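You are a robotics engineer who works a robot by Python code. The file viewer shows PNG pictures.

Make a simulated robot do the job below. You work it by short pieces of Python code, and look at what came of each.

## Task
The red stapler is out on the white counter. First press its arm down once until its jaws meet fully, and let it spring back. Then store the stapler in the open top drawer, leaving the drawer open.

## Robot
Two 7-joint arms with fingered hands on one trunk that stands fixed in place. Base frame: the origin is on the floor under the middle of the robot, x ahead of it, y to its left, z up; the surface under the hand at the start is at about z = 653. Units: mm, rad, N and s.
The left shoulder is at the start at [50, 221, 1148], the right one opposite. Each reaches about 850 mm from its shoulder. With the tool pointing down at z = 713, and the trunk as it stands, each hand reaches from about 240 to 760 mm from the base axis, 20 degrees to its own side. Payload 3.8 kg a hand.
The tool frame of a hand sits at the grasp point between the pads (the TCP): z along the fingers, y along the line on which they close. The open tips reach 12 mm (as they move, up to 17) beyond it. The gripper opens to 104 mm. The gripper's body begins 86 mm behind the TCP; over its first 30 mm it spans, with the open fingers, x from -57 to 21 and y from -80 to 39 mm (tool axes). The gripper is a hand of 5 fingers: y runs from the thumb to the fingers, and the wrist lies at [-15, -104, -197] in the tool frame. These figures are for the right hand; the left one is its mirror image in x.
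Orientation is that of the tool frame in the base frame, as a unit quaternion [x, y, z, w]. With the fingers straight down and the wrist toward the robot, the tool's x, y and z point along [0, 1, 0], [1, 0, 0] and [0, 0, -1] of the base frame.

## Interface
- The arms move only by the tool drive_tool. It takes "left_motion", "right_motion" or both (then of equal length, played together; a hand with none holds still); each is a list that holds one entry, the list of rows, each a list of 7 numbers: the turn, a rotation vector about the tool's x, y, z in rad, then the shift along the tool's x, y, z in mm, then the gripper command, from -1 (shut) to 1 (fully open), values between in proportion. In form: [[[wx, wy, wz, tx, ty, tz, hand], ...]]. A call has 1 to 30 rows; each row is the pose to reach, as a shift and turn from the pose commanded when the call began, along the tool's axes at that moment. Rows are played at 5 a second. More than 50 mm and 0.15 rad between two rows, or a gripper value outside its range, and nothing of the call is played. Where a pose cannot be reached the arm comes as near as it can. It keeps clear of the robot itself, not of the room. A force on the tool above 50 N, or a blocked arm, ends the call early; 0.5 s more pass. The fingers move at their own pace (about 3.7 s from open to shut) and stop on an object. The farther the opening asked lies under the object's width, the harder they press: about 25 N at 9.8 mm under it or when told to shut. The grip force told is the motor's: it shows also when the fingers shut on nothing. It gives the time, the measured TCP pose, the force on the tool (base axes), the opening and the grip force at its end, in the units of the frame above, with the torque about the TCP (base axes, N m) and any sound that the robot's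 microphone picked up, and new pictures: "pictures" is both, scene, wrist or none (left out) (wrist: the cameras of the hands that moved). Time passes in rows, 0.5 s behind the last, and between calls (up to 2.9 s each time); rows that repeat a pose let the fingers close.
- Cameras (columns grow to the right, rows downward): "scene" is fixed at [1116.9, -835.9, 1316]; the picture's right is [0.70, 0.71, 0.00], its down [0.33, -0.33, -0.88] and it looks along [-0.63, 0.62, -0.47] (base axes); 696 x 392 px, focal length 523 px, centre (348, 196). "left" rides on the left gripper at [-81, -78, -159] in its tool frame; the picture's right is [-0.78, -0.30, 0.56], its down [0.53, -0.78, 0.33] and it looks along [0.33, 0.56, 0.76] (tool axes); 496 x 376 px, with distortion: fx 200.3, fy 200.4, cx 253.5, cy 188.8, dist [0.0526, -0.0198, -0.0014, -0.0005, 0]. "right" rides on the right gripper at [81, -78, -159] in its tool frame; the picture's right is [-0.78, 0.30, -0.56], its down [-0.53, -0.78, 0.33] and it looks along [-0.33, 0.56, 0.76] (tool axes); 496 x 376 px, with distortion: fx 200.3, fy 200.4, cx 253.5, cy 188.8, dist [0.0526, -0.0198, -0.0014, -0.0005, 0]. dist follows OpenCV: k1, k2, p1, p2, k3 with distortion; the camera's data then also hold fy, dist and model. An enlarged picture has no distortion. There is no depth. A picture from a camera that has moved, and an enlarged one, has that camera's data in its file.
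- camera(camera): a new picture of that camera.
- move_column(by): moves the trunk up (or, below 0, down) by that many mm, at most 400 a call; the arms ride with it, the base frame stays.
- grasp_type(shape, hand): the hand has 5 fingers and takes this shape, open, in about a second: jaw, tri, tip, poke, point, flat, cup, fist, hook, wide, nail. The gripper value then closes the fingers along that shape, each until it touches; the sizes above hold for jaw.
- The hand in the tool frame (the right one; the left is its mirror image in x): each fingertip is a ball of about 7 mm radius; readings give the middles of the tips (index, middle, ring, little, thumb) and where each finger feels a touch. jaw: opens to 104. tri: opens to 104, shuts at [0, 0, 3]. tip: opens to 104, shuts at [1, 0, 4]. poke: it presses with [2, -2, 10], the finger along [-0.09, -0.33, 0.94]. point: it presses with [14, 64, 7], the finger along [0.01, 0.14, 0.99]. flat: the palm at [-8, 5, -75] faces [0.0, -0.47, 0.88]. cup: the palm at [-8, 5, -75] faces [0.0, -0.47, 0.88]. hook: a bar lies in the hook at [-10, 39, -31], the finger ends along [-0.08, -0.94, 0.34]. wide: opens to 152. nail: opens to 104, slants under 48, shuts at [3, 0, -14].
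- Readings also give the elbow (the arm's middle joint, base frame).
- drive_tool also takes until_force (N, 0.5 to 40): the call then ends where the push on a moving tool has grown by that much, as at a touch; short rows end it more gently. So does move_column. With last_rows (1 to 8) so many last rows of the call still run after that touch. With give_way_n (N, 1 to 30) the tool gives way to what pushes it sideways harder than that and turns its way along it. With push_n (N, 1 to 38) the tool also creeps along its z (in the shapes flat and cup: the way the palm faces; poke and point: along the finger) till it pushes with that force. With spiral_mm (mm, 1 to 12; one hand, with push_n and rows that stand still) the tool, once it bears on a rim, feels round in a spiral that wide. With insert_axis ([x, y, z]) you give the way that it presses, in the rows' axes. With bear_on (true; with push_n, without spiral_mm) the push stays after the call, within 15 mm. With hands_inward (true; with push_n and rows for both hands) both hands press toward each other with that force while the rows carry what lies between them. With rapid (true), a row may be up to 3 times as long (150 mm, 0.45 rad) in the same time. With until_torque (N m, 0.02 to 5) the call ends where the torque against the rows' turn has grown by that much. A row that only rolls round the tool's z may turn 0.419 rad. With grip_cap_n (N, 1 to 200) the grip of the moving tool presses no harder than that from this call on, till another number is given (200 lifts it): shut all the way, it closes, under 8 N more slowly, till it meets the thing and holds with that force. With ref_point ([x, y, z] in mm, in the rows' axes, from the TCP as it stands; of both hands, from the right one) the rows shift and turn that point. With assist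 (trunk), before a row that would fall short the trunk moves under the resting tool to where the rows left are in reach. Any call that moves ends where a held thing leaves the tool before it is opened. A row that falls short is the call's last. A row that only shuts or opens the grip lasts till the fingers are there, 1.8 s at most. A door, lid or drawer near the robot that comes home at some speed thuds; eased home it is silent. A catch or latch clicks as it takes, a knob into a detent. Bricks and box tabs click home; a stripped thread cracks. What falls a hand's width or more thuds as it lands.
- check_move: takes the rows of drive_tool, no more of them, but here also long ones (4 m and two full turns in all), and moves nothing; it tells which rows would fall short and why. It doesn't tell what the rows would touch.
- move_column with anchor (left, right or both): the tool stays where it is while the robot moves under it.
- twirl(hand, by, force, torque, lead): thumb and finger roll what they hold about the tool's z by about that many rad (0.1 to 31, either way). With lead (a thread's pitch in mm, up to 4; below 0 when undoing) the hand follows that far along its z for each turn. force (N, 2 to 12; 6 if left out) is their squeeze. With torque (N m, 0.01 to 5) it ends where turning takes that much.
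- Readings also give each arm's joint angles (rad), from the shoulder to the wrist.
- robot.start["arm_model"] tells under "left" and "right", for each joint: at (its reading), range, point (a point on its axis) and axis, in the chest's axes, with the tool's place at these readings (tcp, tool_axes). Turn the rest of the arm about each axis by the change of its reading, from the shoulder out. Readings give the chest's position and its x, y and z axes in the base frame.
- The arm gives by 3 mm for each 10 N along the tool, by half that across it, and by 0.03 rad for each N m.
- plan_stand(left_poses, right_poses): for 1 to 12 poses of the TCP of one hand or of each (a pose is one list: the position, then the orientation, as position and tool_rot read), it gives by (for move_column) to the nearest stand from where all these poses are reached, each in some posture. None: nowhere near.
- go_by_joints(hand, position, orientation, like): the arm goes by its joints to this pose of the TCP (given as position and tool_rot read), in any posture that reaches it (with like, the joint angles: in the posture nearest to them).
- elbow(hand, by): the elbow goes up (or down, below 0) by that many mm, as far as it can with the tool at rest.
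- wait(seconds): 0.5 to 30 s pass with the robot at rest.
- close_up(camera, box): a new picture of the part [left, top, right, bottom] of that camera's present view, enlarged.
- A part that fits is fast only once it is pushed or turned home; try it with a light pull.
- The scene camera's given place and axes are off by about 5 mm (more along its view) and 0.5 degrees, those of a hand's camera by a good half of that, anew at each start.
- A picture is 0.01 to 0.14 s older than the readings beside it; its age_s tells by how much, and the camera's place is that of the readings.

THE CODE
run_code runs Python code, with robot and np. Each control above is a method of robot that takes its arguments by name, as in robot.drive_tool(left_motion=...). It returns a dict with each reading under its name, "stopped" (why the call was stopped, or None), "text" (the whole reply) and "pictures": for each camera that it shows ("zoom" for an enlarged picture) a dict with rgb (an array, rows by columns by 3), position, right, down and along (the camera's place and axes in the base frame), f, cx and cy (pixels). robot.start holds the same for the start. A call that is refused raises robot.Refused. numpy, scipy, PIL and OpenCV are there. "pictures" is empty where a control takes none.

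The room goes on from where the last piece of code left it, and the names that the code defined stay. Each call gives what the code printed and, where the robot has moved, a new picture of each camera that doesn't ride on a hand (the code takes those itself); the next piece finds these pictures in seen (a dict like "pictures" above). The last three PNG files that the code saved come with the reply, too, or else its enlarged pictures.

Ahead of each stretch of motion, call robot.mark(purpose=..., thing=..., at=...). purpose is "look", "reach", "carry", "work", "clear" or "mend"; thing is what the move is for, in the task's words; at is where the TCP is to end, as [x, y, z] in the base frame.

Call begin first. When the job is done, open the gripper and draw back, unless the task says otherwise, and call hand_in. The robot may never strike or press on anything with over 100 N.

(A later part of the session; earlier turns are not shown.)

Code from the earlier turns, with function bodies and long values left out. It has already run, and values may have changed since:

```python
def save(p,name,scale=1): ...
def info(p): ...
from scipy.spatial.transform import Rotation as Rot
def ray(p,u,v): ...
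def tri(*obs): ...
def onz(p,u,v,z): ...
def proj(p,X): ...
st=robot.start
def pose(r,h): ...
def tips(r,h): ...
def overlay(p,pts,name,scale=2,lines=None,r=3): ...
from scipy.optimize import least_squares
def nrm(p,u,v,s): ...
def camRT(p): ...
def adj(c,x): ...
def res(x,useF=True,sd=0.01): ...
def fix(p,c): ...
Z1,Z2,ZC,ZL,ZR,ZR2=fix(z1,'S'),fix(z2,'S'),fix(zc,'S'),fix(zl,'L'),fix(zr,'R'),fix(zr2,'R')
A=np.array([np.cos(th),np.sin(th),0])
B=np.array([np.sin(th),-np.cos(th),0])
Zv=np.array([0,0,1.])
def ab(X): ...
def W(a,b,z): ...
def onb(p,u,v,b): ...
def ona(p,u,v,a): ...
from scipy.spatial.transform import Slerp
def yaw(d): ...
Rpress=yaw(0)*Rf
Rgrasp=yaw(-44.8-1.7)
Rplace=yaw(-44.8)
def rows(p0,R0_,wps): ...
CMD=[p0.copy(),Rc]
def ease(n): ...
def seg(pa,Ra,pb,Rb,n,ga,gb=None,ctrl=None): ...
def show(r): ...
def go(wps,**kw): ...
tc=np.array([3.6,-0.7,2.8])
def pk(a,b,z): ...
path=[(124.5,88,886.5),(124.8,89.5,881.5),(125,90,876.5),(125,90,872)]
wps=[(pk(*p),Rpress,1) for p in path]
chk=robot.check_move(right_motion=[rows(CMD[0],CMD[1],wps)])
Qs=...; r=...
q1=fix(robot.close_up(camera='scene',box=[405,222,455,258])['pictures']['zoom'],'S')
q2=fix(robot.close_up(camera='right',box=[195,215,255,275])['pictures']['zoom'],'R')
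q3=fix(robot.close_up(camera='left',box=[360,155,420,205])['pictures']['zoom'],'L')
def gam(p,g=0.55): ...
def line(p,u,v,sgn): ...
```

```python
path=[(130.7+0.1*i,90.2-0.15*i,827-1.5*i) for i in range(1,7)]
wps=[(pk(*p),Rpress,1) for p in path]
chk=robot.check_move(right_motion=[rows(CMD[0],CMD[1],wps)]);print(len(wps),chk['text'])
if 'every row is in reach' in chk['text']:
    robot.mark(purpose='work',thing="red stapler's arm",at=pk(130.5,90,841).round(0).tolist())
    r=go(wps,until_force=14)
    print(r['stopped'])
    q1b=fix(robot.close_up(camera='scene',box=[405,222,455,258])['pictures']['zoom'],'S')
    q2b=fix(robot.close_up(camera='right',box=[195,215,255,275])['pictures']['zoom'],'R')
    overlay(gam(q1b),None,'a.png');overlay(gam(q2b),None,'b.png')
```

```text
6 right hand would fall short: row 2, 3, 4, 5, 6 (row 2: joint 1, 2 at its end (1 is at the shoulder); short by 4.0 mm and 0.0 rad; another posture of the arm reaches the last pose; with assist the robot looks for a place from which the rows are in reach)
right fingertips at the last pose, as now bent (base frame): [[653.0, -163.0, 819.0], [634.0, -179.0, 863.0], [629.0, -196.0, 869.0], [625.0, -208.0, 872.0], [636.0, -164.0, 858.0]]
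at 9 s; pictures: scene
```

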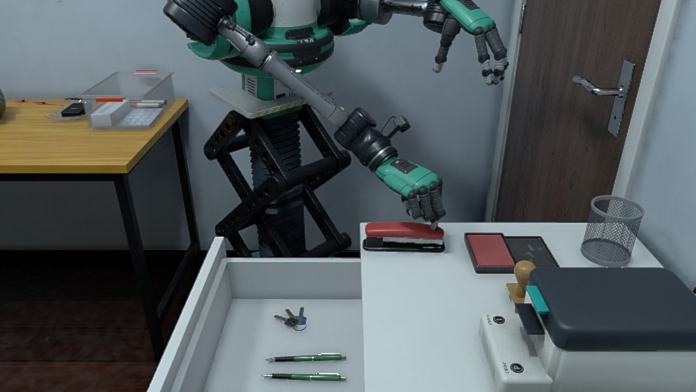

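```python
M=robot.start['arm_model']['right'];q0=np.array(M['at']);PT=np.array(M['point']);AX=np.array(M['axis']);RG=np.array(M['range'])
CH=(np.array(st['chest position']),np.array(st['chest axes']).T)
def fk(q,dz=0):
    R=np.eye(3);t=np.zeros(3);pts=[]
    for i in range(7):
        pts.append(R@PT[i]+t)
        Ri=Rot.from_rotvec(AX[i]/np.linalg.norm(AX[i])*(q[i]-q0[i])).as_matrix()
        t=t+R@(PT[i]-Ri@PT[i]);R=R@Ri
    p=R@np.array(M['tcp'])+t;Rt=R@np.array(M['tool_axes']).T
    o=CH[0]+[0,0,dz]
    return CH[1]@p+o,Rot.from_matrix(CH[1]@Rt),np.array(pts)@CH[1].T+o
qn=np.array(r['right_joint angles']);f=fk(qn);print(f[0],f[1].as_quat(),f[2].round(0))
def ik(p,R,qi,dz=0,w=0.5):
    def e(q):
        a,b,_=fk(q,dz);return np.r_[a-p,200*(b*R.inv()).as_rotvec(),w*(q-qi)]
    s=least_squares(e,np.clip(qi,RG[:,0]+0.021,RG[:,1]-0.021),bounds=(RG[:,0]+0.02,RG[:,1]-0.02));return s.x,np.linalg.norm(s.fun[:6])
for nm,p,R in [('hover grasp',W(80,88.5,890),Rgrasp),('grasp',W(80,88.5,846),Rgrasp),('over',W(-140,183,860),Rplace),('place',W(-140,183,698),Rplace)]:
    for qi in (qn,q0):
        q,e=ik(p,R,qi);print(nm,q.round(2),round(e,1),fk(q)[2][3].round(0))
def Rtilt(d): return Rot.from_euler('y',d,degrees=True)*Rpress
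print(Rtilt(4).apply([-15,-104,-197]))
for d in (2,3,4,6):
    wps=[(W(*p)-Rtilt(d*(i+1)/6).apply(tc),Rtilt(d*(i+1)/6),1) for i,p in enumerate(path)]
    print(d,robot.check_move(right_motion=[rows(CMD[0],CMD[1],wps)])['text'])
```

```text
[ 656.9878792  -167.82134153  846.27163006] [0.69458076 0.6960685  0.15642922 0.09260728] [[  50. -152. 1149.]
 [  50. -221. 1149.]
 [ 120. -270. 1170.]
 [ 299. -368. 1200.]
 [ 377. -325. 1138.]
 [ 491. -199.  993.]
 [ 537. -195.  963.]]
hover grasp [-1.13  2.55  1.    1.58  1.16 -1.27  1.9 ] 16.5 [ 299. -365. 1209.]
hover grasp [ 0.92  0.26 -0.55  1.49 -0.04 -1.83  1.14] 0.0 [ 269. -280.  963.]
grasp [-1.13  2.55  0.89  1.61  1.13 -1.13  1.99] 29.5 [ 299. -366. 1206.]
grasp [ 0.84  0.24 -0.54  1.45 -0.08 -1.73  1.16] 0.0 [ 255. -277.  947.]
over [-0.81  2.02  0.54  1.82  0.98 -1.02  1.7 ] 0.0 [ 180. -477. 1211.]
over [ 0.43  0.77 -0.12  1.82  0.29 -1.59  0.95] 0.0 [ 139. -422.  954.]
place [-1.13  2.55  0.15  1.56  0.8  -0.55  2.42] 5.9 [ 292. -382. 1193.]
place [ 0.29  0.56 -0.14  1.53  0.05 -1.21  0.97] 0.0 [ 116. -373.  907.]
[-152.10264383  -31.07064153  160.46619885]
2 right hand would fall short: row 2, 3, 4, 5, 6 (row 2: joint 1, 2 at its end (1 is at the shoulder); short by 4.0 mm and 0.0 rad; another posture of the arm reaches the last pose; with assist the robot looks for a place from which the rows are in reach)
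right fingertips at the last pose, as now bent (base frame): [[653.0, -163.0, 819.0], [636.0, -179.0, 863.0], [630.0, -196.0, 869.0], [627.0, -208.0, 873.0], [637.0, -164.0, 859.0]]
3 right hand would fall short: row 2, 3, 4, 5, 6 (row 2: joint 1, 2 at its end (1 is at the shoulder); short by 4.0 mm and 0.017 rad; another posture of the arm reaches the last pose; with assist the robot looks for a place from which the rows are in reach)
right fingertips at the last pose, as now bent (base frame): [[653.0, -163.0, 819.0], [637.0, -179.0, 864.0], [631.0, -196.0, 870.0], [628.0, -208.0, 874.0], [638.0, -164.0, 859.0]]
4 right hand would fall short: row 2, 3, 4, 5, 6 (row 2: joint 1, 2 at its end (1 is at the shoulder); short by 4.0 mm and 0.017 rad; another posture of the arm reaches the last pose; with assist the robot looks for a place from which the rows are in reach)
right fingertips at the last pose, as now bent (base frame): [[653.0, -163.0, 819.0], [637.0, -179.0, 864.0], [632.0, -196.0, 870.0], [629.0, -208.0, 874.0], [639.0, -164.0, 859.0]]
6 right hand would fall short: row 2, 3, 4, 5, 6 (row 2: joint 1, 2 at its end (1 is at the shoulder); short by 4.0 mm and 0.017 rad; another posture of the arm reaches the last pose; with assist the robot looks for a place from which the rows are in reach)
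right fingertips at the last pose, as now bent (base frame): [[653.0, -163.0, 819.0], [639.0, -179.0, 864.0], [634.0, -196.0, 871.0], [631.0, -208.0, 875.0], [640.0, -164.0, 860.0]]
at 9 s; pictures: scene
```

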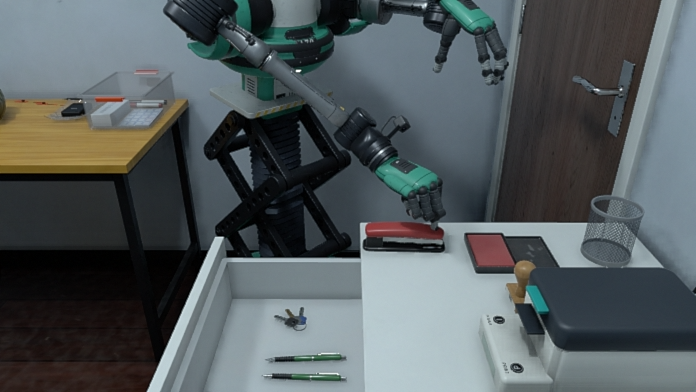

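```python
def Ry(d): return Rot.from_euler('z',d,degrees=True)*Rpress
ok=False
for d in (6,8,10):
    ang=[d*((i+1)/6)**0.8 for i in range(6)]
    wps=[(W(*p)-Ry(a).apply(tc),Ry(a),1) for a,p in zip(ang,path)]
    t=robot.check_move(right_motion=[rows(CMD[0],CMD[1],wps)])['text'];print(d,t)
    if 'every row is in reach' in t: ok=True;break
if ok:
    robot.mark(purpose='work',thing="red stapler's arm",at=pk(130.5,90,841).round(0).tolist())
    LAST=wps
    r=go(wps,until_force=13)
    print(r['stopped'])
    q1b=fix(robot.close_up(camera='scene',box=[405,222,455,258])['pictures']['zoom'],'S')
    q2b=fix(robot.close_up(camera='right',box=[195,215,255,275])['pictures']['zoom'],'R')
    overlay(gam(q1b),None,'a.png');overlay(gam(q2b),None,'b.png')
```

```text
6 right hand would fall short: row 6 (row 6: joint 1, 2 at its end (1 is at the shoulder); short by 4.0 mm and 0.017 rad; another posture of the arm reaches the last pose; with assist the robot looks for a place from which the rows are in reach)
right fingertips at the last pose, as now bent (base frame): [[653.0, -163.0, 819.0], [636.0, -181.0, 863.0], [632.0, -198.0, 869.0], [630.0, -211.0, 873.0], [636.0, -166.0, 858.0]]
8 every row is in reach
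right fingertips at the last pose, as now bent (base frame): [[653.0, -163.0, 819.0], [637.0, -182.0, 863.0], [634.0, -199.0, 869.0], [632.0, -212.0, 872.0], [636.0, -166.0, 858.0]]
t: 11.3
right_position: [658.0, -166.6, 847.6]
right_tool_rot: [0.649, 0.736, 0.167, 0.088]
right_contact_force: [-0.8, 0.4, 4.2]
right_torque: [0.0, 0.05, 0.01]
right_width: 0.0
right_gripper_force: 0.1
right_shape: poke
right_fingertips: [[1.4, 1.1, 2.7], [-8.9, -3.7, -47.3], [-25.0, -7.6, -56.3], [-36.5, -8.9, -61.9], [6.6, -2.2, -40.6]]
right_touch: [[2.1, -2.3, 6.5], -, -, -, -]
right_joint angles: [-1.101, 2.548, 0.627, 1.616, 0.122, -0.485, 2.225]
right_elbow: [297.2, -372.2, 1203.0]
right joints allow a turn about the tool's z of: [0.175, -0.349]
stopped in row 6 (right hand): the force on the tool changed by as much as was asked; the commanded pose now lies on the row's line, as far along as the tool got
tcp ab [130.3  95.7 847.6] tips ab [[132.8, 95.6, 845.6], [106.3, 93.4, 889.4], [90.7, 102.5, 895.0], [81.0, 110.0, 898.7], [118.9, 82.9, 885.1]] left [584.8, -8.3, 1077.6] [-0.6, -0.3, 0.2]
stopped in row 6 (right hand): the force on the tool changed by as much as was asked; the commanded pose now lies on the row's line, as far along as the tool got
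at 11 s; pictures: scene, a.png, b.png
```

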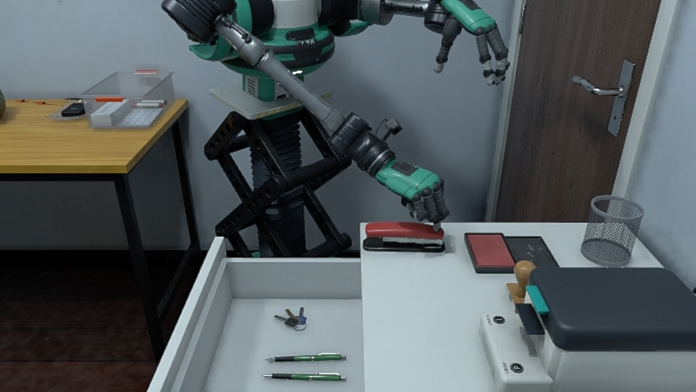

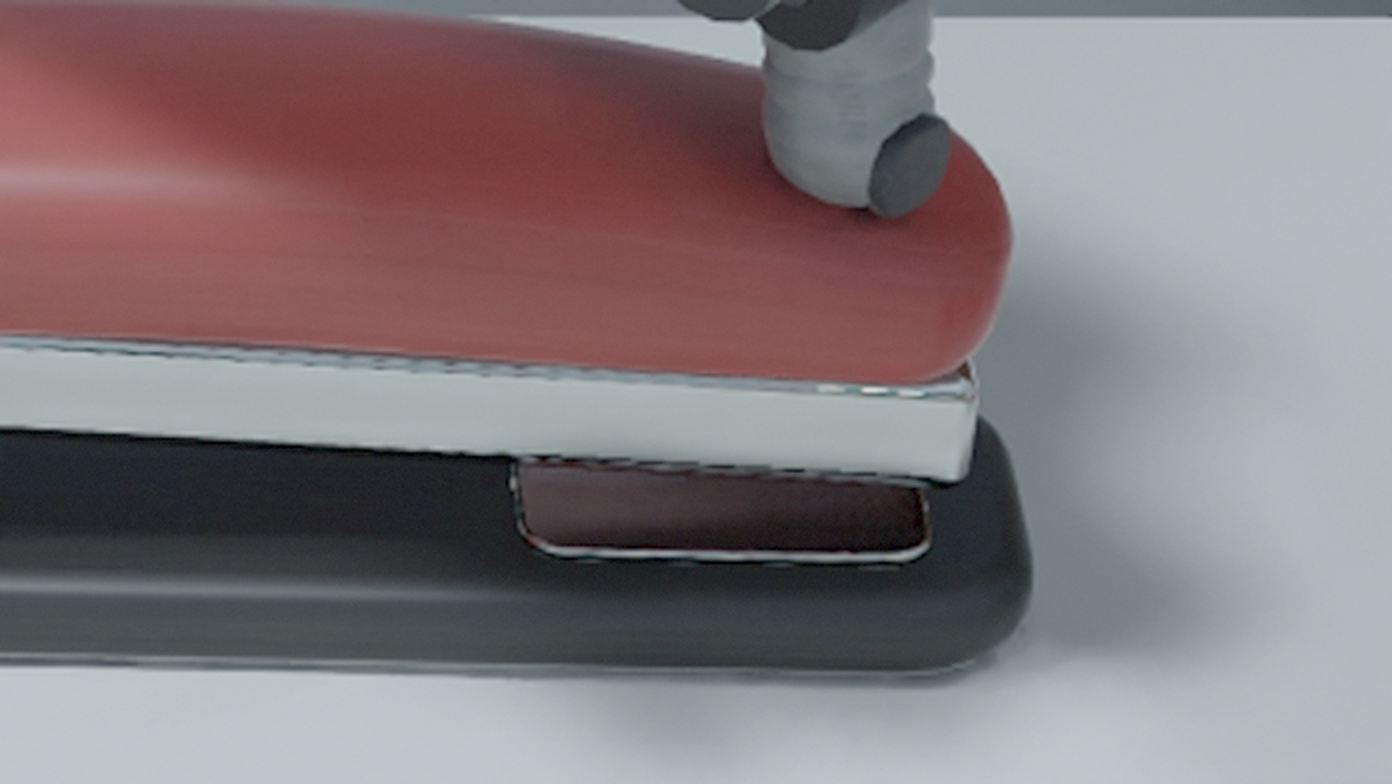

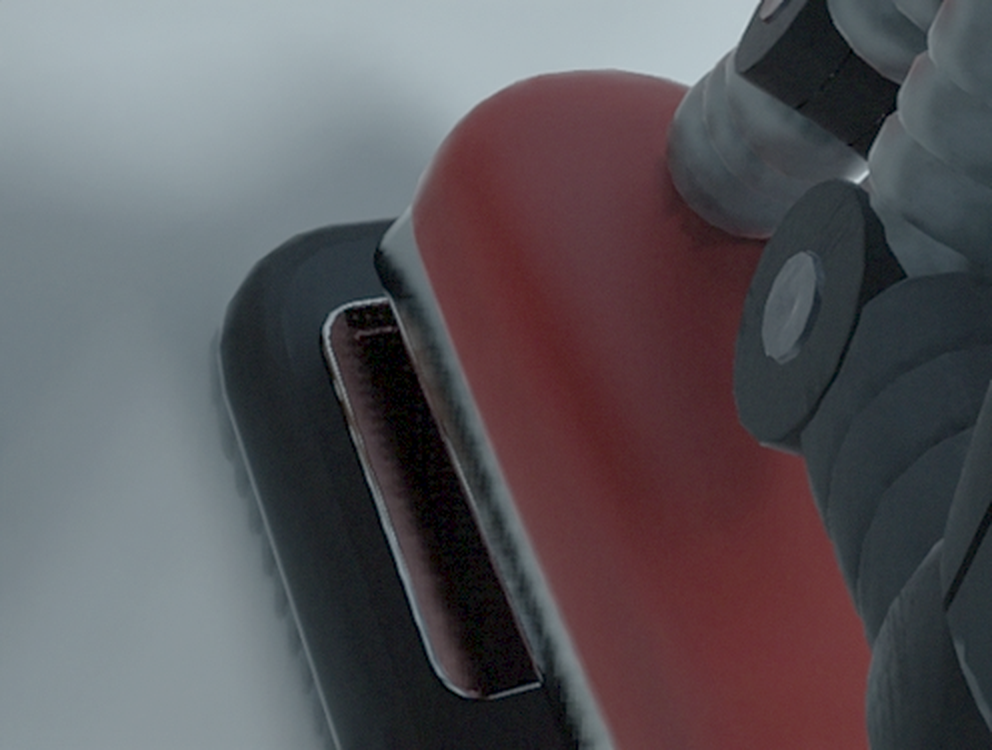

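```python
print(robot.check_move(right_motion=[[[0,0,0,0,0,0,1]]])['text']);print(tips(r,'right').round(1))
for tl in (10,14,18):
    T=Rot.from_euler('y',tl,degrees=True);Rg=Rgrasp*T;Rp=Rplace*T
    g=W(78,88.5,850);up=-Rg.apply([0,0,1])
    wps=[(CMD[0]+[0,0,30]-4*A,CMD[1],1),(g+47*up,Rg,1),(g,Rg,1),(g+[0,0,30]-10*A,Rg,1),(W(-140,183,860),Rp,1),(W(-140,183,695),Rp,1),(W(-160,183,900),Rp,1)]
    print(tl,robot.check_move(right_motion=[rows(CMD[0],CMD[1],wps)])['text'])
    qi=np.array(r['right_joint angles'])
    for p,R,_ in wps:
        qi,e=ik(p,R,qi);print('  ',qi.round(2),round(e,1))
```

```text
every row is in reach
right fingertips at the last pose, as now bent (base frame): [[661.0, -165.0, 842.0], [641.0, -183.0, 886.0], [637.0, -200.0, 892.0], [635.0, -213.0, 896.0], [642.0, -167.0, 882.0]]
[[ 659.8 -164.8  845.6]
 [ 639.4 -182.   889.4]
 [ 634.9 -199.4  895. ]
 [ 633.4 -211.6  898.7]
 [ 640.9 -165.7  885.1]]
10 right hand would fall short: row 3 (row 3: joint 1, 2 at its end (1 is at the shoulder); short by 5.0 mm and 0.0 rad; another posture of the arm reaches the last pose; with assist the robot looks for a place from which the rows are in reach)
right fingertips at the last pose, as now bent (base frame): [[519.0, -433.0, 895.0], [502.0, -444.0, 943.0], [487.0, -454.0, 949.0], [477.0, -461.0, 953.0], [514.0, -433.0, 939.0]]
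   [-1.    2.54  0.59  1.67  0.19 -0.47  2.2 ] 0.0
   [-1.01  2.55  0.84  1.67  1.16 -1.12  2.09] 0.0
   [-1.13  2.55  0.86  1.63  1.05 -1.07  2.14] 7.4
   [-1.07  2.53  0.87  1.67  1.1  -1.13  2.1 ] 0.0
   [-0.95  1.81  0.75  1.88  0.86 -0.96  1.69] 0.0
   [-1.13  2.55  0.06  1.58  0.4  -0.46  2.92] 2.9
   [-0.38  2.55 -0.21  1.94  1.06 -0.37  2.18] 0.0
14 every row is in reach
right fingertips at the last pose, as now bent (base frame): [[519.0, -433.0, 895.0], [500.0, -446.0, 941.0], [485.0, -456.0, 946.0], [474.0, -464.0, 949.0], [512.0, -435.0, 939.0]]
   [-1.    2.54  0.59  1.67  0.19 -0.47  2.2 ] 0.0
   [-0.95  2.54  0.74  1.73  1.13 -1.02  2.19] 0.0
   [-1.13  2.55  0.84  1.65  1.01 -1.04  2.22] 0.2
   [-1.06  2.49  0.85  1.71  1.04 -1.07  2.18] 0.0
   [-0.95  1.76  0.74  1.89  0.83 -0.9   1.71] 0.0
   [-1.13  2.47  0.1   1.59  0.28 -0.47  2.98] 4.5
   [-0.36  2.55 -0.26  1.95  0.87 -0.31  2.4 ] 0.0
18 right hand would fall short: row 6 (row 6: joint 1, 7 at its end (1 is at the shoulder); short by 3.0 mm and 0.0 rad; another posture of the arm reaches the last pose; with assist the robot looks for a place from which the rows are in reach)
right fingertips at the last pose, as now bent (base frame): [[519.0, -433.0, 896.0], [497.0, -448.0, 940.0], [483.0, -458.0, 944.0], [472.0, -466.0, 946.0], [510.0, -437.0, 939.0]]
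   [-1.    2.54  0.59  1.67  0.19 -0.47  2.2 ] 0.0
   [-0.92  2.5   0.71  1.78  1.05 -0.97  2.28] 0.0
   [-1.08  2.55  0.77  1.69  0.96 -0.96  2.33] 0.0
   [-1.    2.49  0.77  1.75  1.   -0.99  2.28] 0.0
   [-0.88  1.72  0.66  1.9   0.81 -0.83  1.74] 0.0
   [-1.13  2.36  0.16  1.6   0.19 -0.47  2.98] 8.6
   [-0.36  2.55 -0.3   1.96  0.58 -0.26  2.72] 0.0
at 11 s; pictures: scene
```

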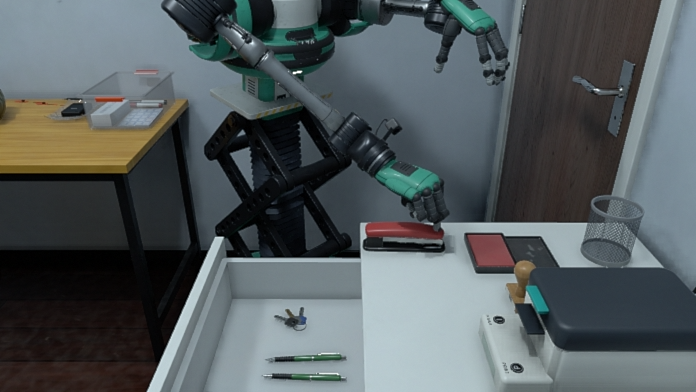

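```python
CMD[0]=CMD[0]+np.array([1.5,-0.7,-3.3])
T=Rot.from_euler('y',15,degrees=True);Rg=Rgrasp*T;Rp=Rplace*T
G=W(78,88.5,850);up=-Rg.apply([0,0,1]);H=G+47*up
wps=[(CMD[0]+[0,0,dz]-A*dz*0.17,CMD[1],1) for dz in (4,9,15,21,28)]
wps+=seg(wps[-1][0],CMD[1],H,Rg,11,1,ctrl=wps[-1][0]+np.array([0,0,28])-6*A)
t=robot.check_move(right_motion=[rows(CMD[0],CMD[1],wps)])['text'];print(t)
if 'every row is in reach' in t:
    robot.mark(purpose='reach',thing='red stapler',at=G.round(0).tolist())
    r=go(wps)
    r=robot.grasp_type(shape='jaw',hand='right');show(r)
    print('target',H.round(1),Rg.as_quat().round(3))
    Qs=fix(robot.close_up(camera='scene',box=[335,170,485,265])['pictures']['zoom'],'S');overlay(Qs,tips(r,'right'),'a.png')
    Qr=fix(robot.close_up(camera='right',box=[130,130,350,376])['pictures']['zoom'],'R');overlay(Qr,[W(127,90,859),W(100,89,860),W(78,88.5,858),W(40,87.5,851)],'b.png',lines=[[W(10,68.3,801),W(142,73.1,801)],[W(10,104,805),W(142,107.1,805)]])
```

```text
every row is in reach
right fingertips at the last pose, as now bent (base frame): [[610.0, -206.0, 893.0], [590.0, -218.0, 939.0], [575.0, -228.0, 944.0], [564.0, -236.0, 946.0], [602.0, -208.0, 937.0]]
t: 14.9
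right_position: [608.1, -208.6, 896.1]
right_tool_rot: [0.921, 0.368, 0.118, -0.047]
right_contact_force: [-0.1, 0.1, -0.3]
right_torque: [0.03, -0.02, -0.02]
right_width: 0.0
right_gripper_force: 0.1
right_shape: poke
right_fingertips: [[1.9, 0.7, 2.1], [-8.9, -3.7, -47.3], [-25.0, -7.6, -56.3], [-36.5, -8.9, -61.9], [6.6, -2.2, -40.6]]
right_joint angles: [-0.972, 2.505, 0.785, 1.74, 1.094, -1.042, 2.185]
right_elbow: [280.5, -380.7, 1240.4]
right joints allow a turn about the tool's z of: [0.349, -2.443]
tcp ab [ 65.3  89.9 896.1] tips ab [[67.7, 90.7, 894.5], [44.9, 85.6, 939.6], [27.2, 81.2, 944.3], [14.7, 79.5, 946.8], [61.5, 87.6, 937.1]] left [585.7, -8.8, 1075.9] [0.3, 0.6, 0.3]
t: 15.8
right_position: [608.2, -208.3, 895.7]
right_tool_rot: [0.921, 0.368, 0.118, -0.047]
right_contact_force: [0.4, -0.6, 0.7]
right_torque: [0.01, -0.01, 0.02]
right_width: 95.9
right_gripper_force: 0.0
right_shape: jaw
right_fingertips: [[5.1, 54.0, 3.7], [-10.7, 53.7, 3.3], [-27.5, 50.6, 2.0], [-44.6, 47.3, -14.3], [0.4, -57.7, 2.2]]
right_joint angles: [-0.972, 2.506, 0.785, 1.738, 1.094, -1.042, 2.183]
right_elbow: [280.5, -380.7, 1240.4]
tcp ab [ 65.6  89.7 895.7] tips ab [[69.9, 143.9, 893.4], [54.5, 143.2, 889.8], [38.0, 139.6, 886.8], [17.5, 135.7, 898.3], [68.2, 32.1, 893.7]] left [585.8, -8.9, 1075.8] [-0.1, 0.2, 0.0]
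target [ 607.2 -207.   895.4] [ 0.921  0.367  0.121 -0.048]
at 16 s; pictures: scene, a.png, b.png
```

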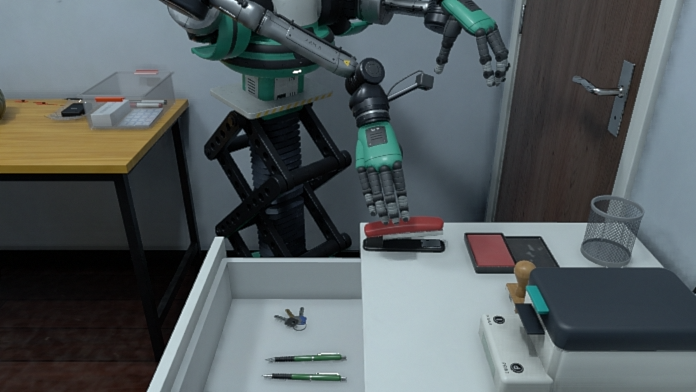

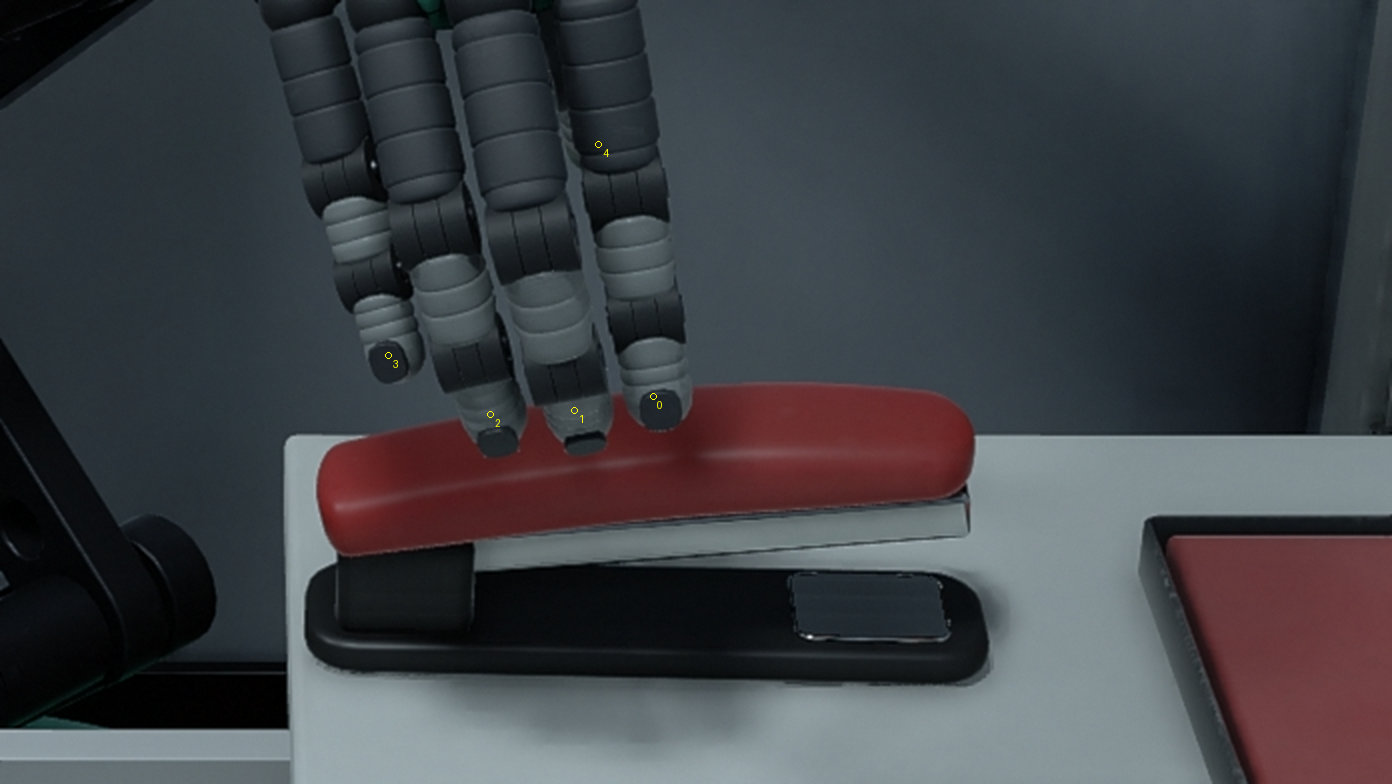

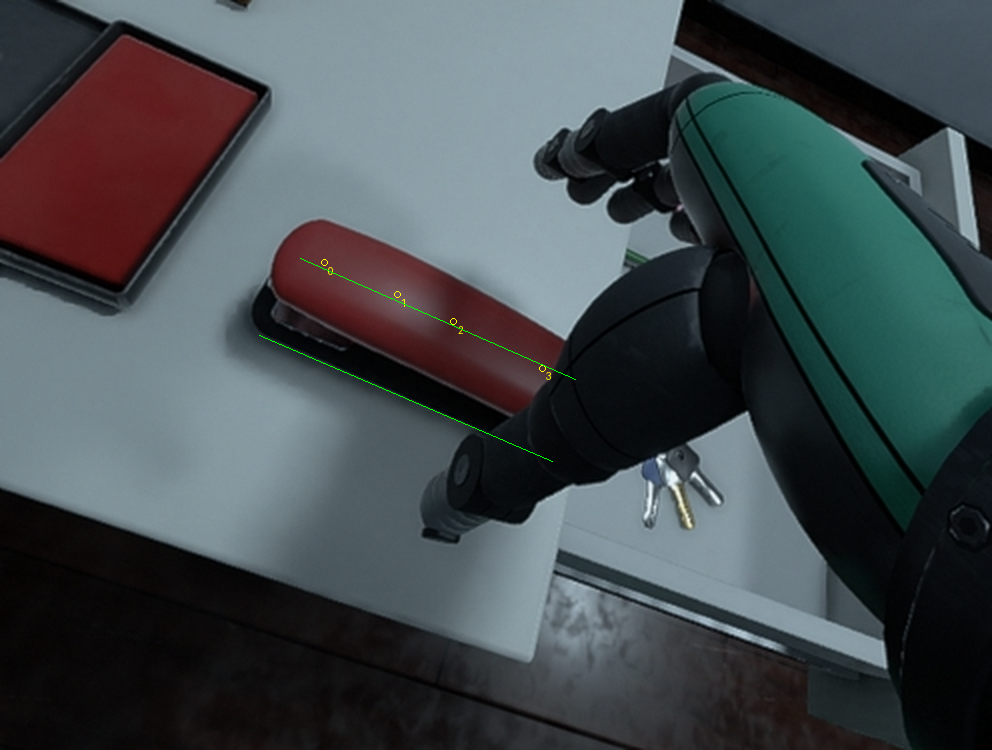

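```python
CMD[0]=pose(r,'right')[0]
wps=seg(CMD[0],Rg,G,Rg,7,0.7,-0.08)
robot.mark(purpose='reach',thing='red stapler',at=G.round(0).tolist())
r=go(wps)
Qs=fix(robot.close_up(camera='scene',box=[345,195,465,275])['pictures']['zoom'],'S');overlay(Qs,tips(r,'right'),'a.png')
Qr=fix(robot.close_up(camera='right',box=[130,130,350,376])['pictures']['zoom'],'R');overlay(Qr,[W(127,90,859),W(100,89,860),W(78,88.5,858),W(80,72,844)],'b.png')
```

```text
t: 17.9
right_position: [615.2, -198.5, 850.2]
right_tool_rot: [0.921, 0.368, 0.118, -0.047]
right_contact_force: [-0.4, -0.7, -0.2]
right_torque: [-0.03, -0.01, -0.02]
right_width: 48.7
right_gripper_force: 0.2
right_shape: jaw
right_fingertips: [[4.6, 30.5, 4.3], [-11.2, 31.0, 4.1], [-27.1, 30.9, -0.4], [-43.7, 34.4, -11.9], [0.3, -31.8, 3.0]]
right_joint angles: [-1.098, 2.559, 0.803, 1.662, 1.018, -1.016, 2.246]
right_elbow: [297.3, -364.3, 1210.4]
right joints allow a turn about the tool's z of: [0.0, -2.269]
tcp ab [ 77.5  87.8 850.2] tips ab [[82.1, 118.5, 847.2], [66.8, 118.5, 843.4], [50.3, 117.9, 843.8], [31.2, 120.9, 850.7], [79.4, 56.1, 847.4]] left [585.8, -8.9, 1076.0] [0.6, 0.1, 0.5]
at 18 s; pictures: scene, a.png, b.png
```

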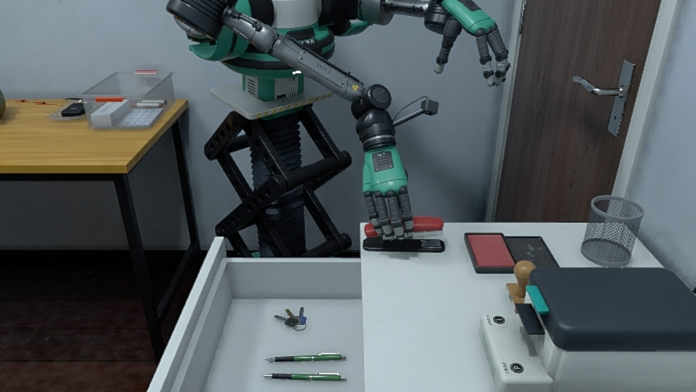

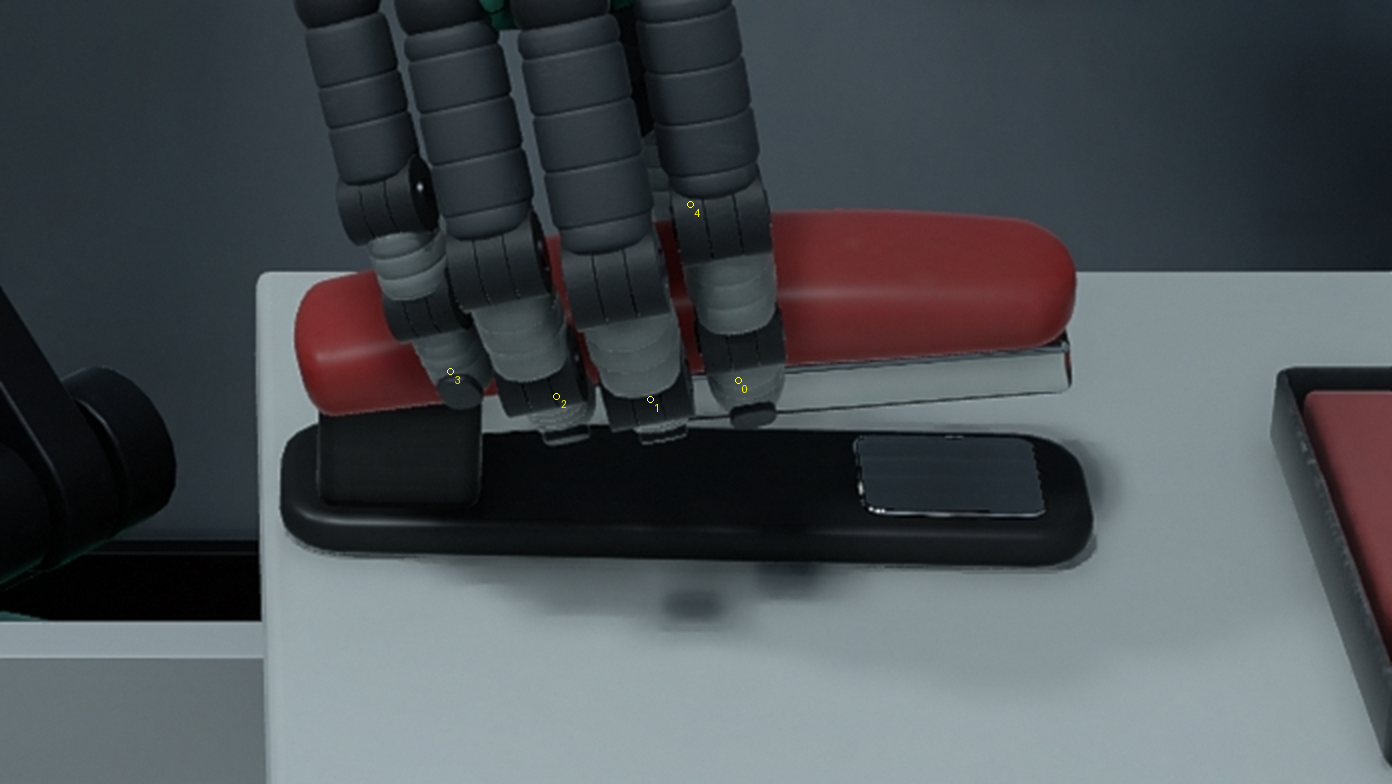

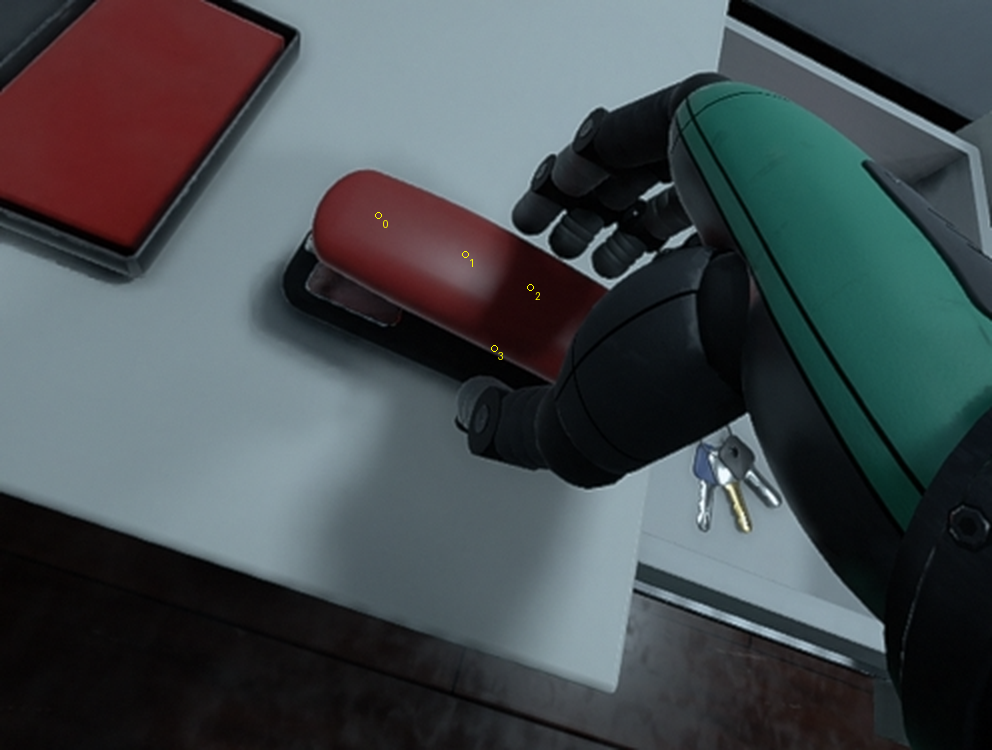

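```python
G2=G+0.8*B-2.2*Zv
robot.mark(purpose='reach',thing='red stapler',at=G2.round(0).tolist())
r=go([(G2,Rg,-0.18),(G2,Rg,-1)],grip_cap_n=20)
Qs=fix(robot.close_up(camera='scene',box=[345,195,465,275])['pictures']['zoom'],'S');overlay(Qs,None,'a.png')
Qr=fix(robot.close_up(camera='right',box=[130,130,350,376])['pictures']['zoom'],'R');overlay(Qr,[W(127,90,859),W(100,89,860),W(78,88.5,858),W(80,72,844)],'b.png')
rg=r;Qr_g=Qr
```

```text
t: 19.6
right_position: [616.1, -198.1, 847.1]
right_tool_rot: [0.921, 0.369, 0.118, -0.046]
right_contact_force: [0.2, -0.2, -0.2]
right_torque: [0.0, -0.04, -0.01]
right_width: 27.8
right_gripper_force: 19.9
right_shape: jaw
right_fingertips: [[6.4, 22.3, 3.4], [-10.5, 22.3, 4.4], [-27.7, 22.1, -0.4], [-43.4, 18.5, -12.2], [1.6, -23.1, 4.1]]
right_touch: [[6.5, 18.0, 2.9], [-10.7, 17.1, 2.6], [-26.7, 15.5, 0.5], [-42.5, 15.9, -7.4], [0.8, -18.2, 3.2]]
right_joint angles: [-1.105, 2.562, 0.801, 1.655, 1.012, -1.009, 2.248]
right_elbow: [299.4, -364.8, 1210.8]
right joints allow a turn about the tool's z of: [0.0, -2.094]
tcp ab [ 78.4  88.2 847.1] tips ab [[84.8, 110.7, 845.5], [68.7, 110.2, 840.3], [50.9, 109.5, 840.6], [32.8, 105.4, 848.1], [81.6, 65.2, 843.5]] left [585.8, -9.0, 1075.8] [-0.2, 0.5, -0.6]
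at 20 s; pictures: scene, a.png, b.png
```

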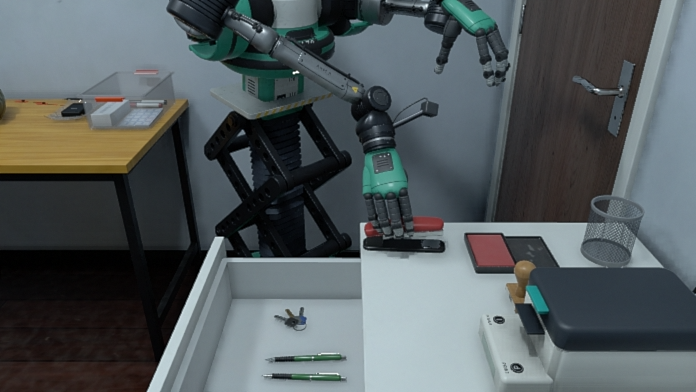

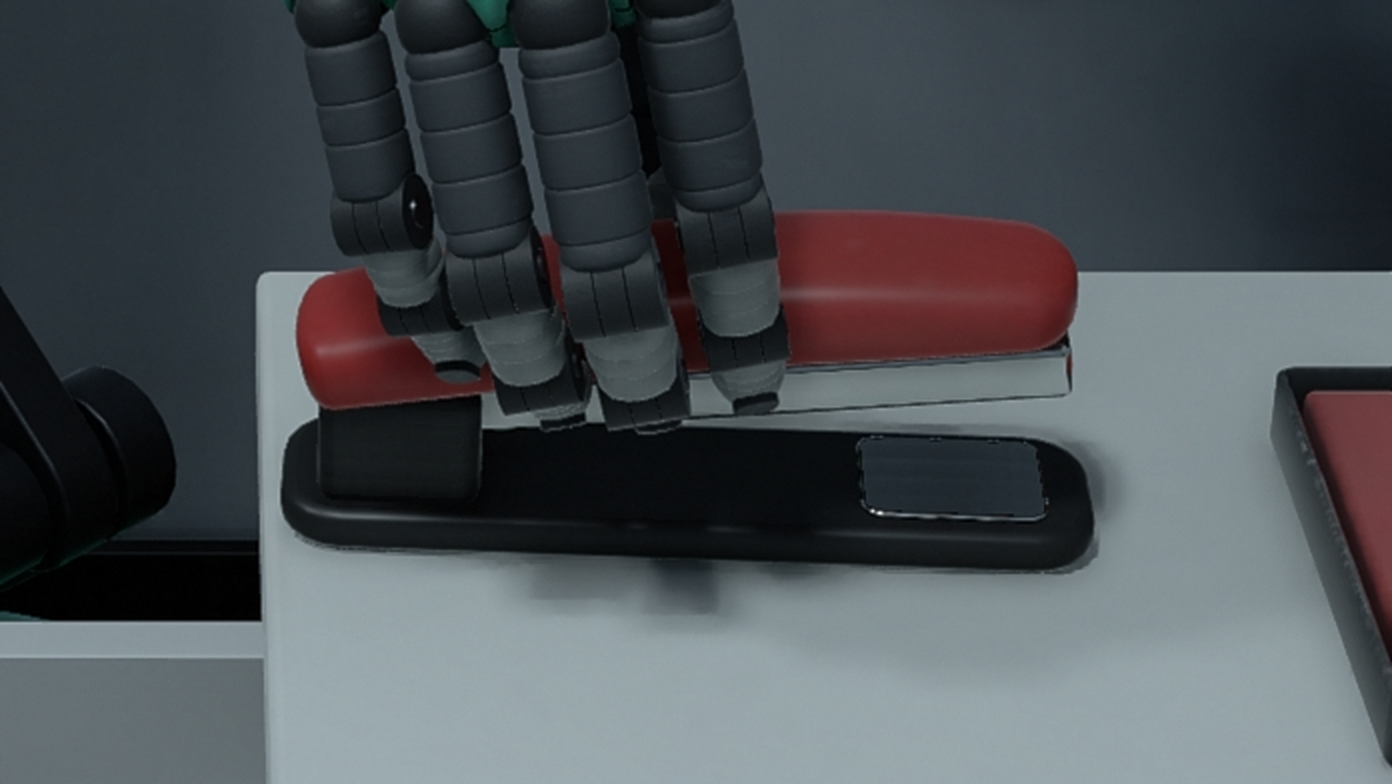

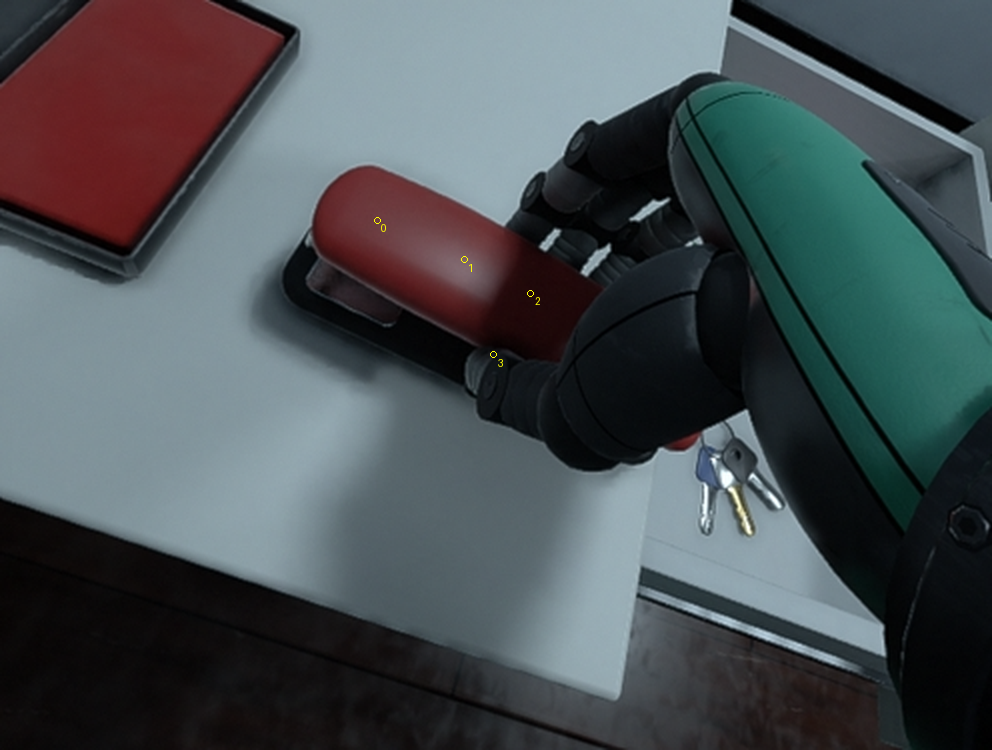

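```python
Rp=yaw(-44.8+1.7)*T
PL=W(-140,183,700)
robot.mark(purpose='carry',thing='red stapler',at=PL.round(0).tolist())
L1=G2+30*Zv-8*A+3*B
r=go(seg(G2,Rg,L1,Rg,4,-1,ctrl=G2+18*Zv))
Qs=fix(robot.close_up(camera='scene',box=[335,180,465,265])['pictures']['zoom'],'S');overlay(Qs,None,'a.png')
Qr=fix(robot.close_up(camera='right',box=[130,130,350,376])['pictures']['zoom'],'R');overlay(Qr,None,'b.png')
```

```text
t: 20.7
right_position: [612.0, -205.4, 876.6]
right_tool_rot: [0.921, 0.369, 0.117, -0.047]
right_contact_force: [0.4, -0.2, -2.7]
right_torque: [0.04, -0.01, 0.03]
right_width: 27.1
right_gripper_force: 20.2
right_shape: jaw
right_fingertips: [[6.4, 22.3, 3.4], [-10.5, 22.3, 4.4], [-27.0, 22.2, 0.3], [-43.4, 18.5, -12.2], [1.6, -23.1, 4.1]]
right_touch: [[7.2, 18.3, 3.3], [-10.9, 16.9, 4.1], [-27.0, 16.6, 0.2], -, [1.2, -18.8, 2.7]]
right_joint angles: [-1.03, 2.513, 0.806, 1.707, 1.056, -1.037, 2.197]
right_elbow: [288.0, -374.6, 1226.9]
right joints allow a turn about the tool's z of: [0.349, -2.443]
tcp ab [ 70.3  90.4 876.6] tips ab [[76.8, 112.9, 874.9], [60.7, 112.5, 869.7], [43.7, 111.9, 869.6], [24.8, 107.7, 877.6], [73.5, 67.4, 873.0]] left [585.9, -9.0, 1075.7] [-0.1, -0.2, 0.2]
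at 21 s; pictures: scene, a.png, b.png
```

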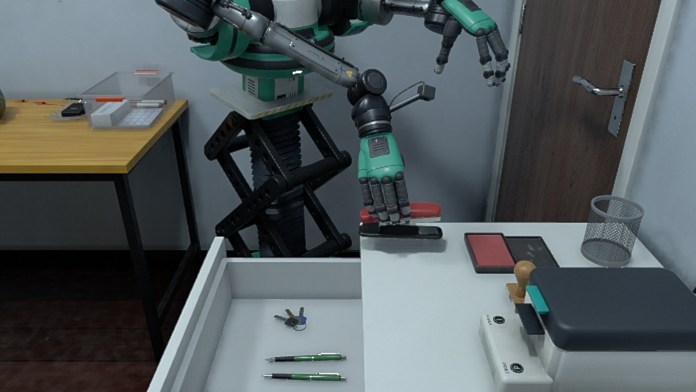

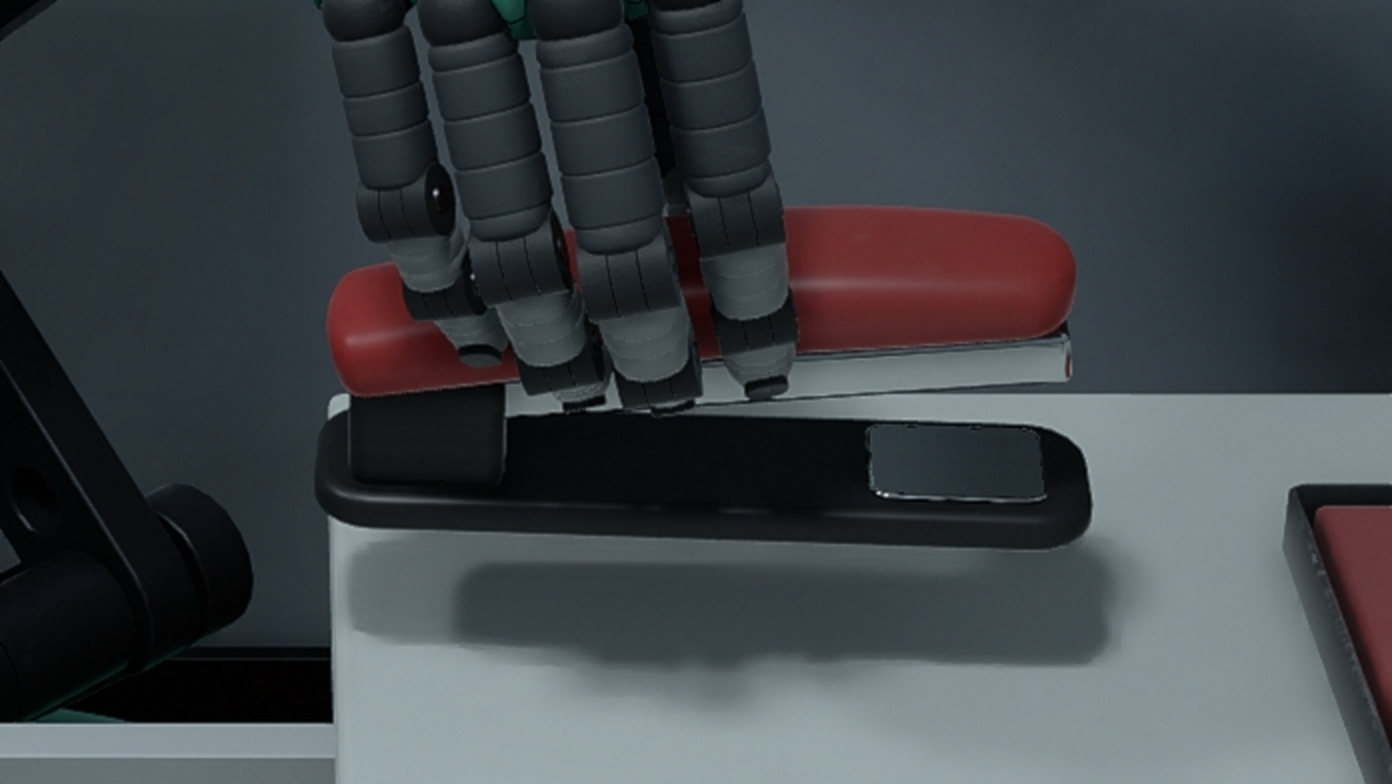

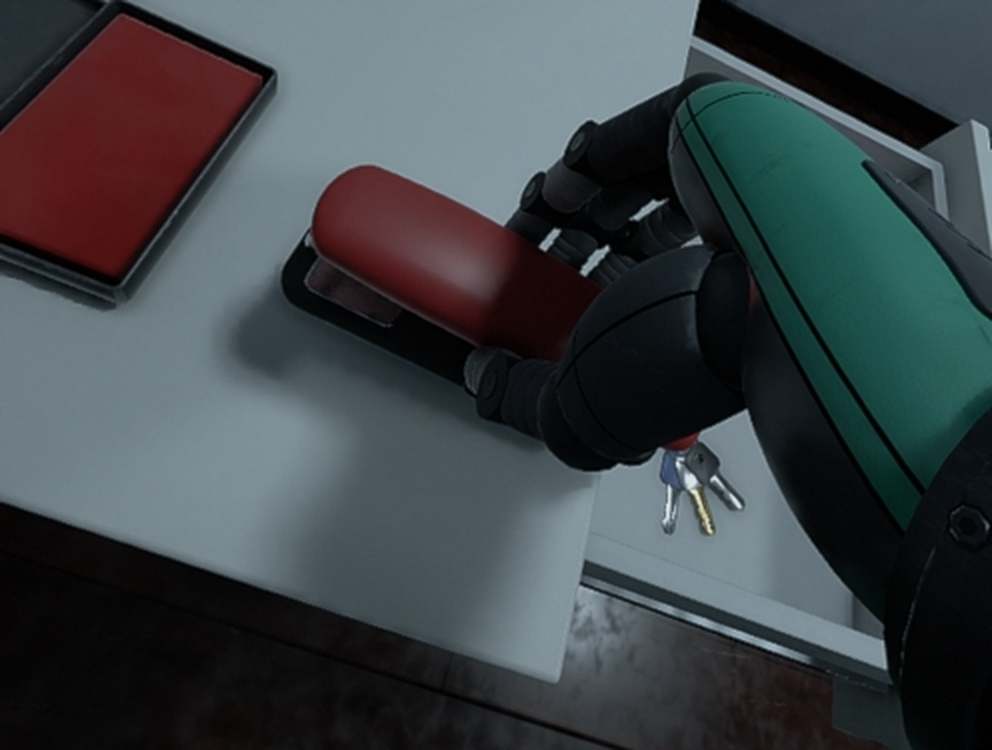

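```python
s0=ab(L1)
def curve(zend,n):
    k1=np.array([-78,157,880.]);k2=np.array([-140,183,880.]);k3=np.array([-140,183,805.]);k4=np.array([-140,183,zend])
    t=np.linspace(0,1,60)[:,None]
    pts=np.vstack([s0+(k1-s0)*t,((1-t)**2*k1+2*t*(1-t)*k2+t*t*k3)[1:],(k3+(k4-k3)*t)[1:]])
    L=np.r_[0,np.cumsum(np.linalg.norm(np.diff(pts,axis=0),axis=1))];sl=Slerp([0,1],Rot.concatenate([Rg,Rp]))
    return [(W(*[np.interp(s*L[-1],L,pts[:,j]) for j in range(3)]),sl(min(1,s*1.4)),-1) for s in ease(n)]
wps=curve(732,16);print([ab(w[0]).tolist() for w in wps])
t=robot.check_move(right_motion=[rows(CMD[0],CMD[1],wps+[(W(-140,183,z),Rp,-1) for z in (720,710,702,694)])])['text'];print(t)
if 'every row is in reach' in t:
    robot.mark(purpose='carry',thing='red stapler',at=PL.round(0).tolist())
    r=go(wps)
    foot=[W(a,b,653) for a,b in [(-216,165),(-66,165),(-66,201),(-216,201),(-216,165)]]
    Qs=fix(robot.close_up(camera='scene',box=[170,250,400,392])['pictures']['zoom'],'S');overlay(Qs,None,'a.png',lines=[foot])
    Qr=fix(robot.close_up(camera='right',box=[110,130,350,376])['pictures']['zoom'],'R');overlay(Qr,None,'b.png',lines=[foot])
```

```text
[[60.6, 96.4, 877.9], [47.0, 102.3, 878.1], [29.7, 109.9, 878.4], [9.4, 118.8, 878.7], [-13.4, 128.8, 879.0], [-38.0, 139.5, 879.4], [-63.9, 150.8, 879.8], [-90.4, 162.2, 879.2], [-115.3, 172.7, 869.8], [-132.2, 179.7, 848.7], [-139.0, 182.6, 823.0], [-140.0, 183.0, 798.2], [-140.0, 183.0, 776.0], [-140.0, 183.0, 757.1], [-140.0, 183.0, 742.2], [-140.0, 183.0, 732.0]]
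every row is in reach
right fingertips at the last pose, as now bent (base frame): [[548.0, -429.0, 692.0], [537.0, -441.0, 688.0], [526.0, -453.0, 688.0], [511.0, -464.0, 695.0], [512.0, -402.0, 692.0]]
t: 24.5
right_position: [527.4, -418.0, 731.6]
right_tool_rot: [0.91, 0.394, 0.118, -0.053]
right_contact_force: [0.3, 0.0, -2.3]
right_torque: [0.04, -0.02, 0.0]
right_width: 26.9
right_gripper_force: 19.9
right_shape: jaw
right_fingertips: [[6.4, 22.3, 3.4], [-10.5, 22.3, 4.4], [-27.0, 22.2, 0.3], [-41.8, 18.7, -11.7], [0.5, -23.7, 3.6]]
right_touch: [[7.0, 17.7, 4.4], [-9.9, 16.9, 4.5], [-26.8, 16.9, -0.5], [-42.4, 14.4, -7.3], [-0.1, -18.5, 2.5]]
right_joint angles: [-1.098, 2.121, 0.38, 1.677, 0.468, -0.553, 2.386]
right_elbow: [210.3, -465.4, 1177.5]
right joints allow a turn about the tool's z of: [1.222, -0.524]
tcp ab [-140.1  180.2  731.6] tips ab [[-132.4, 202.3, 729.9], [-148.5, 202.7, 724.6], [-165.5, 203.1, 724.3], [-183.0, 200.1, 732.1], [-139.4, 156.4, 728.3]] left [585.8, -9.2, 1075.8] [0.2, -1.0, 0.4]
at 25 s; pictures: scene, a.png, b.png
```

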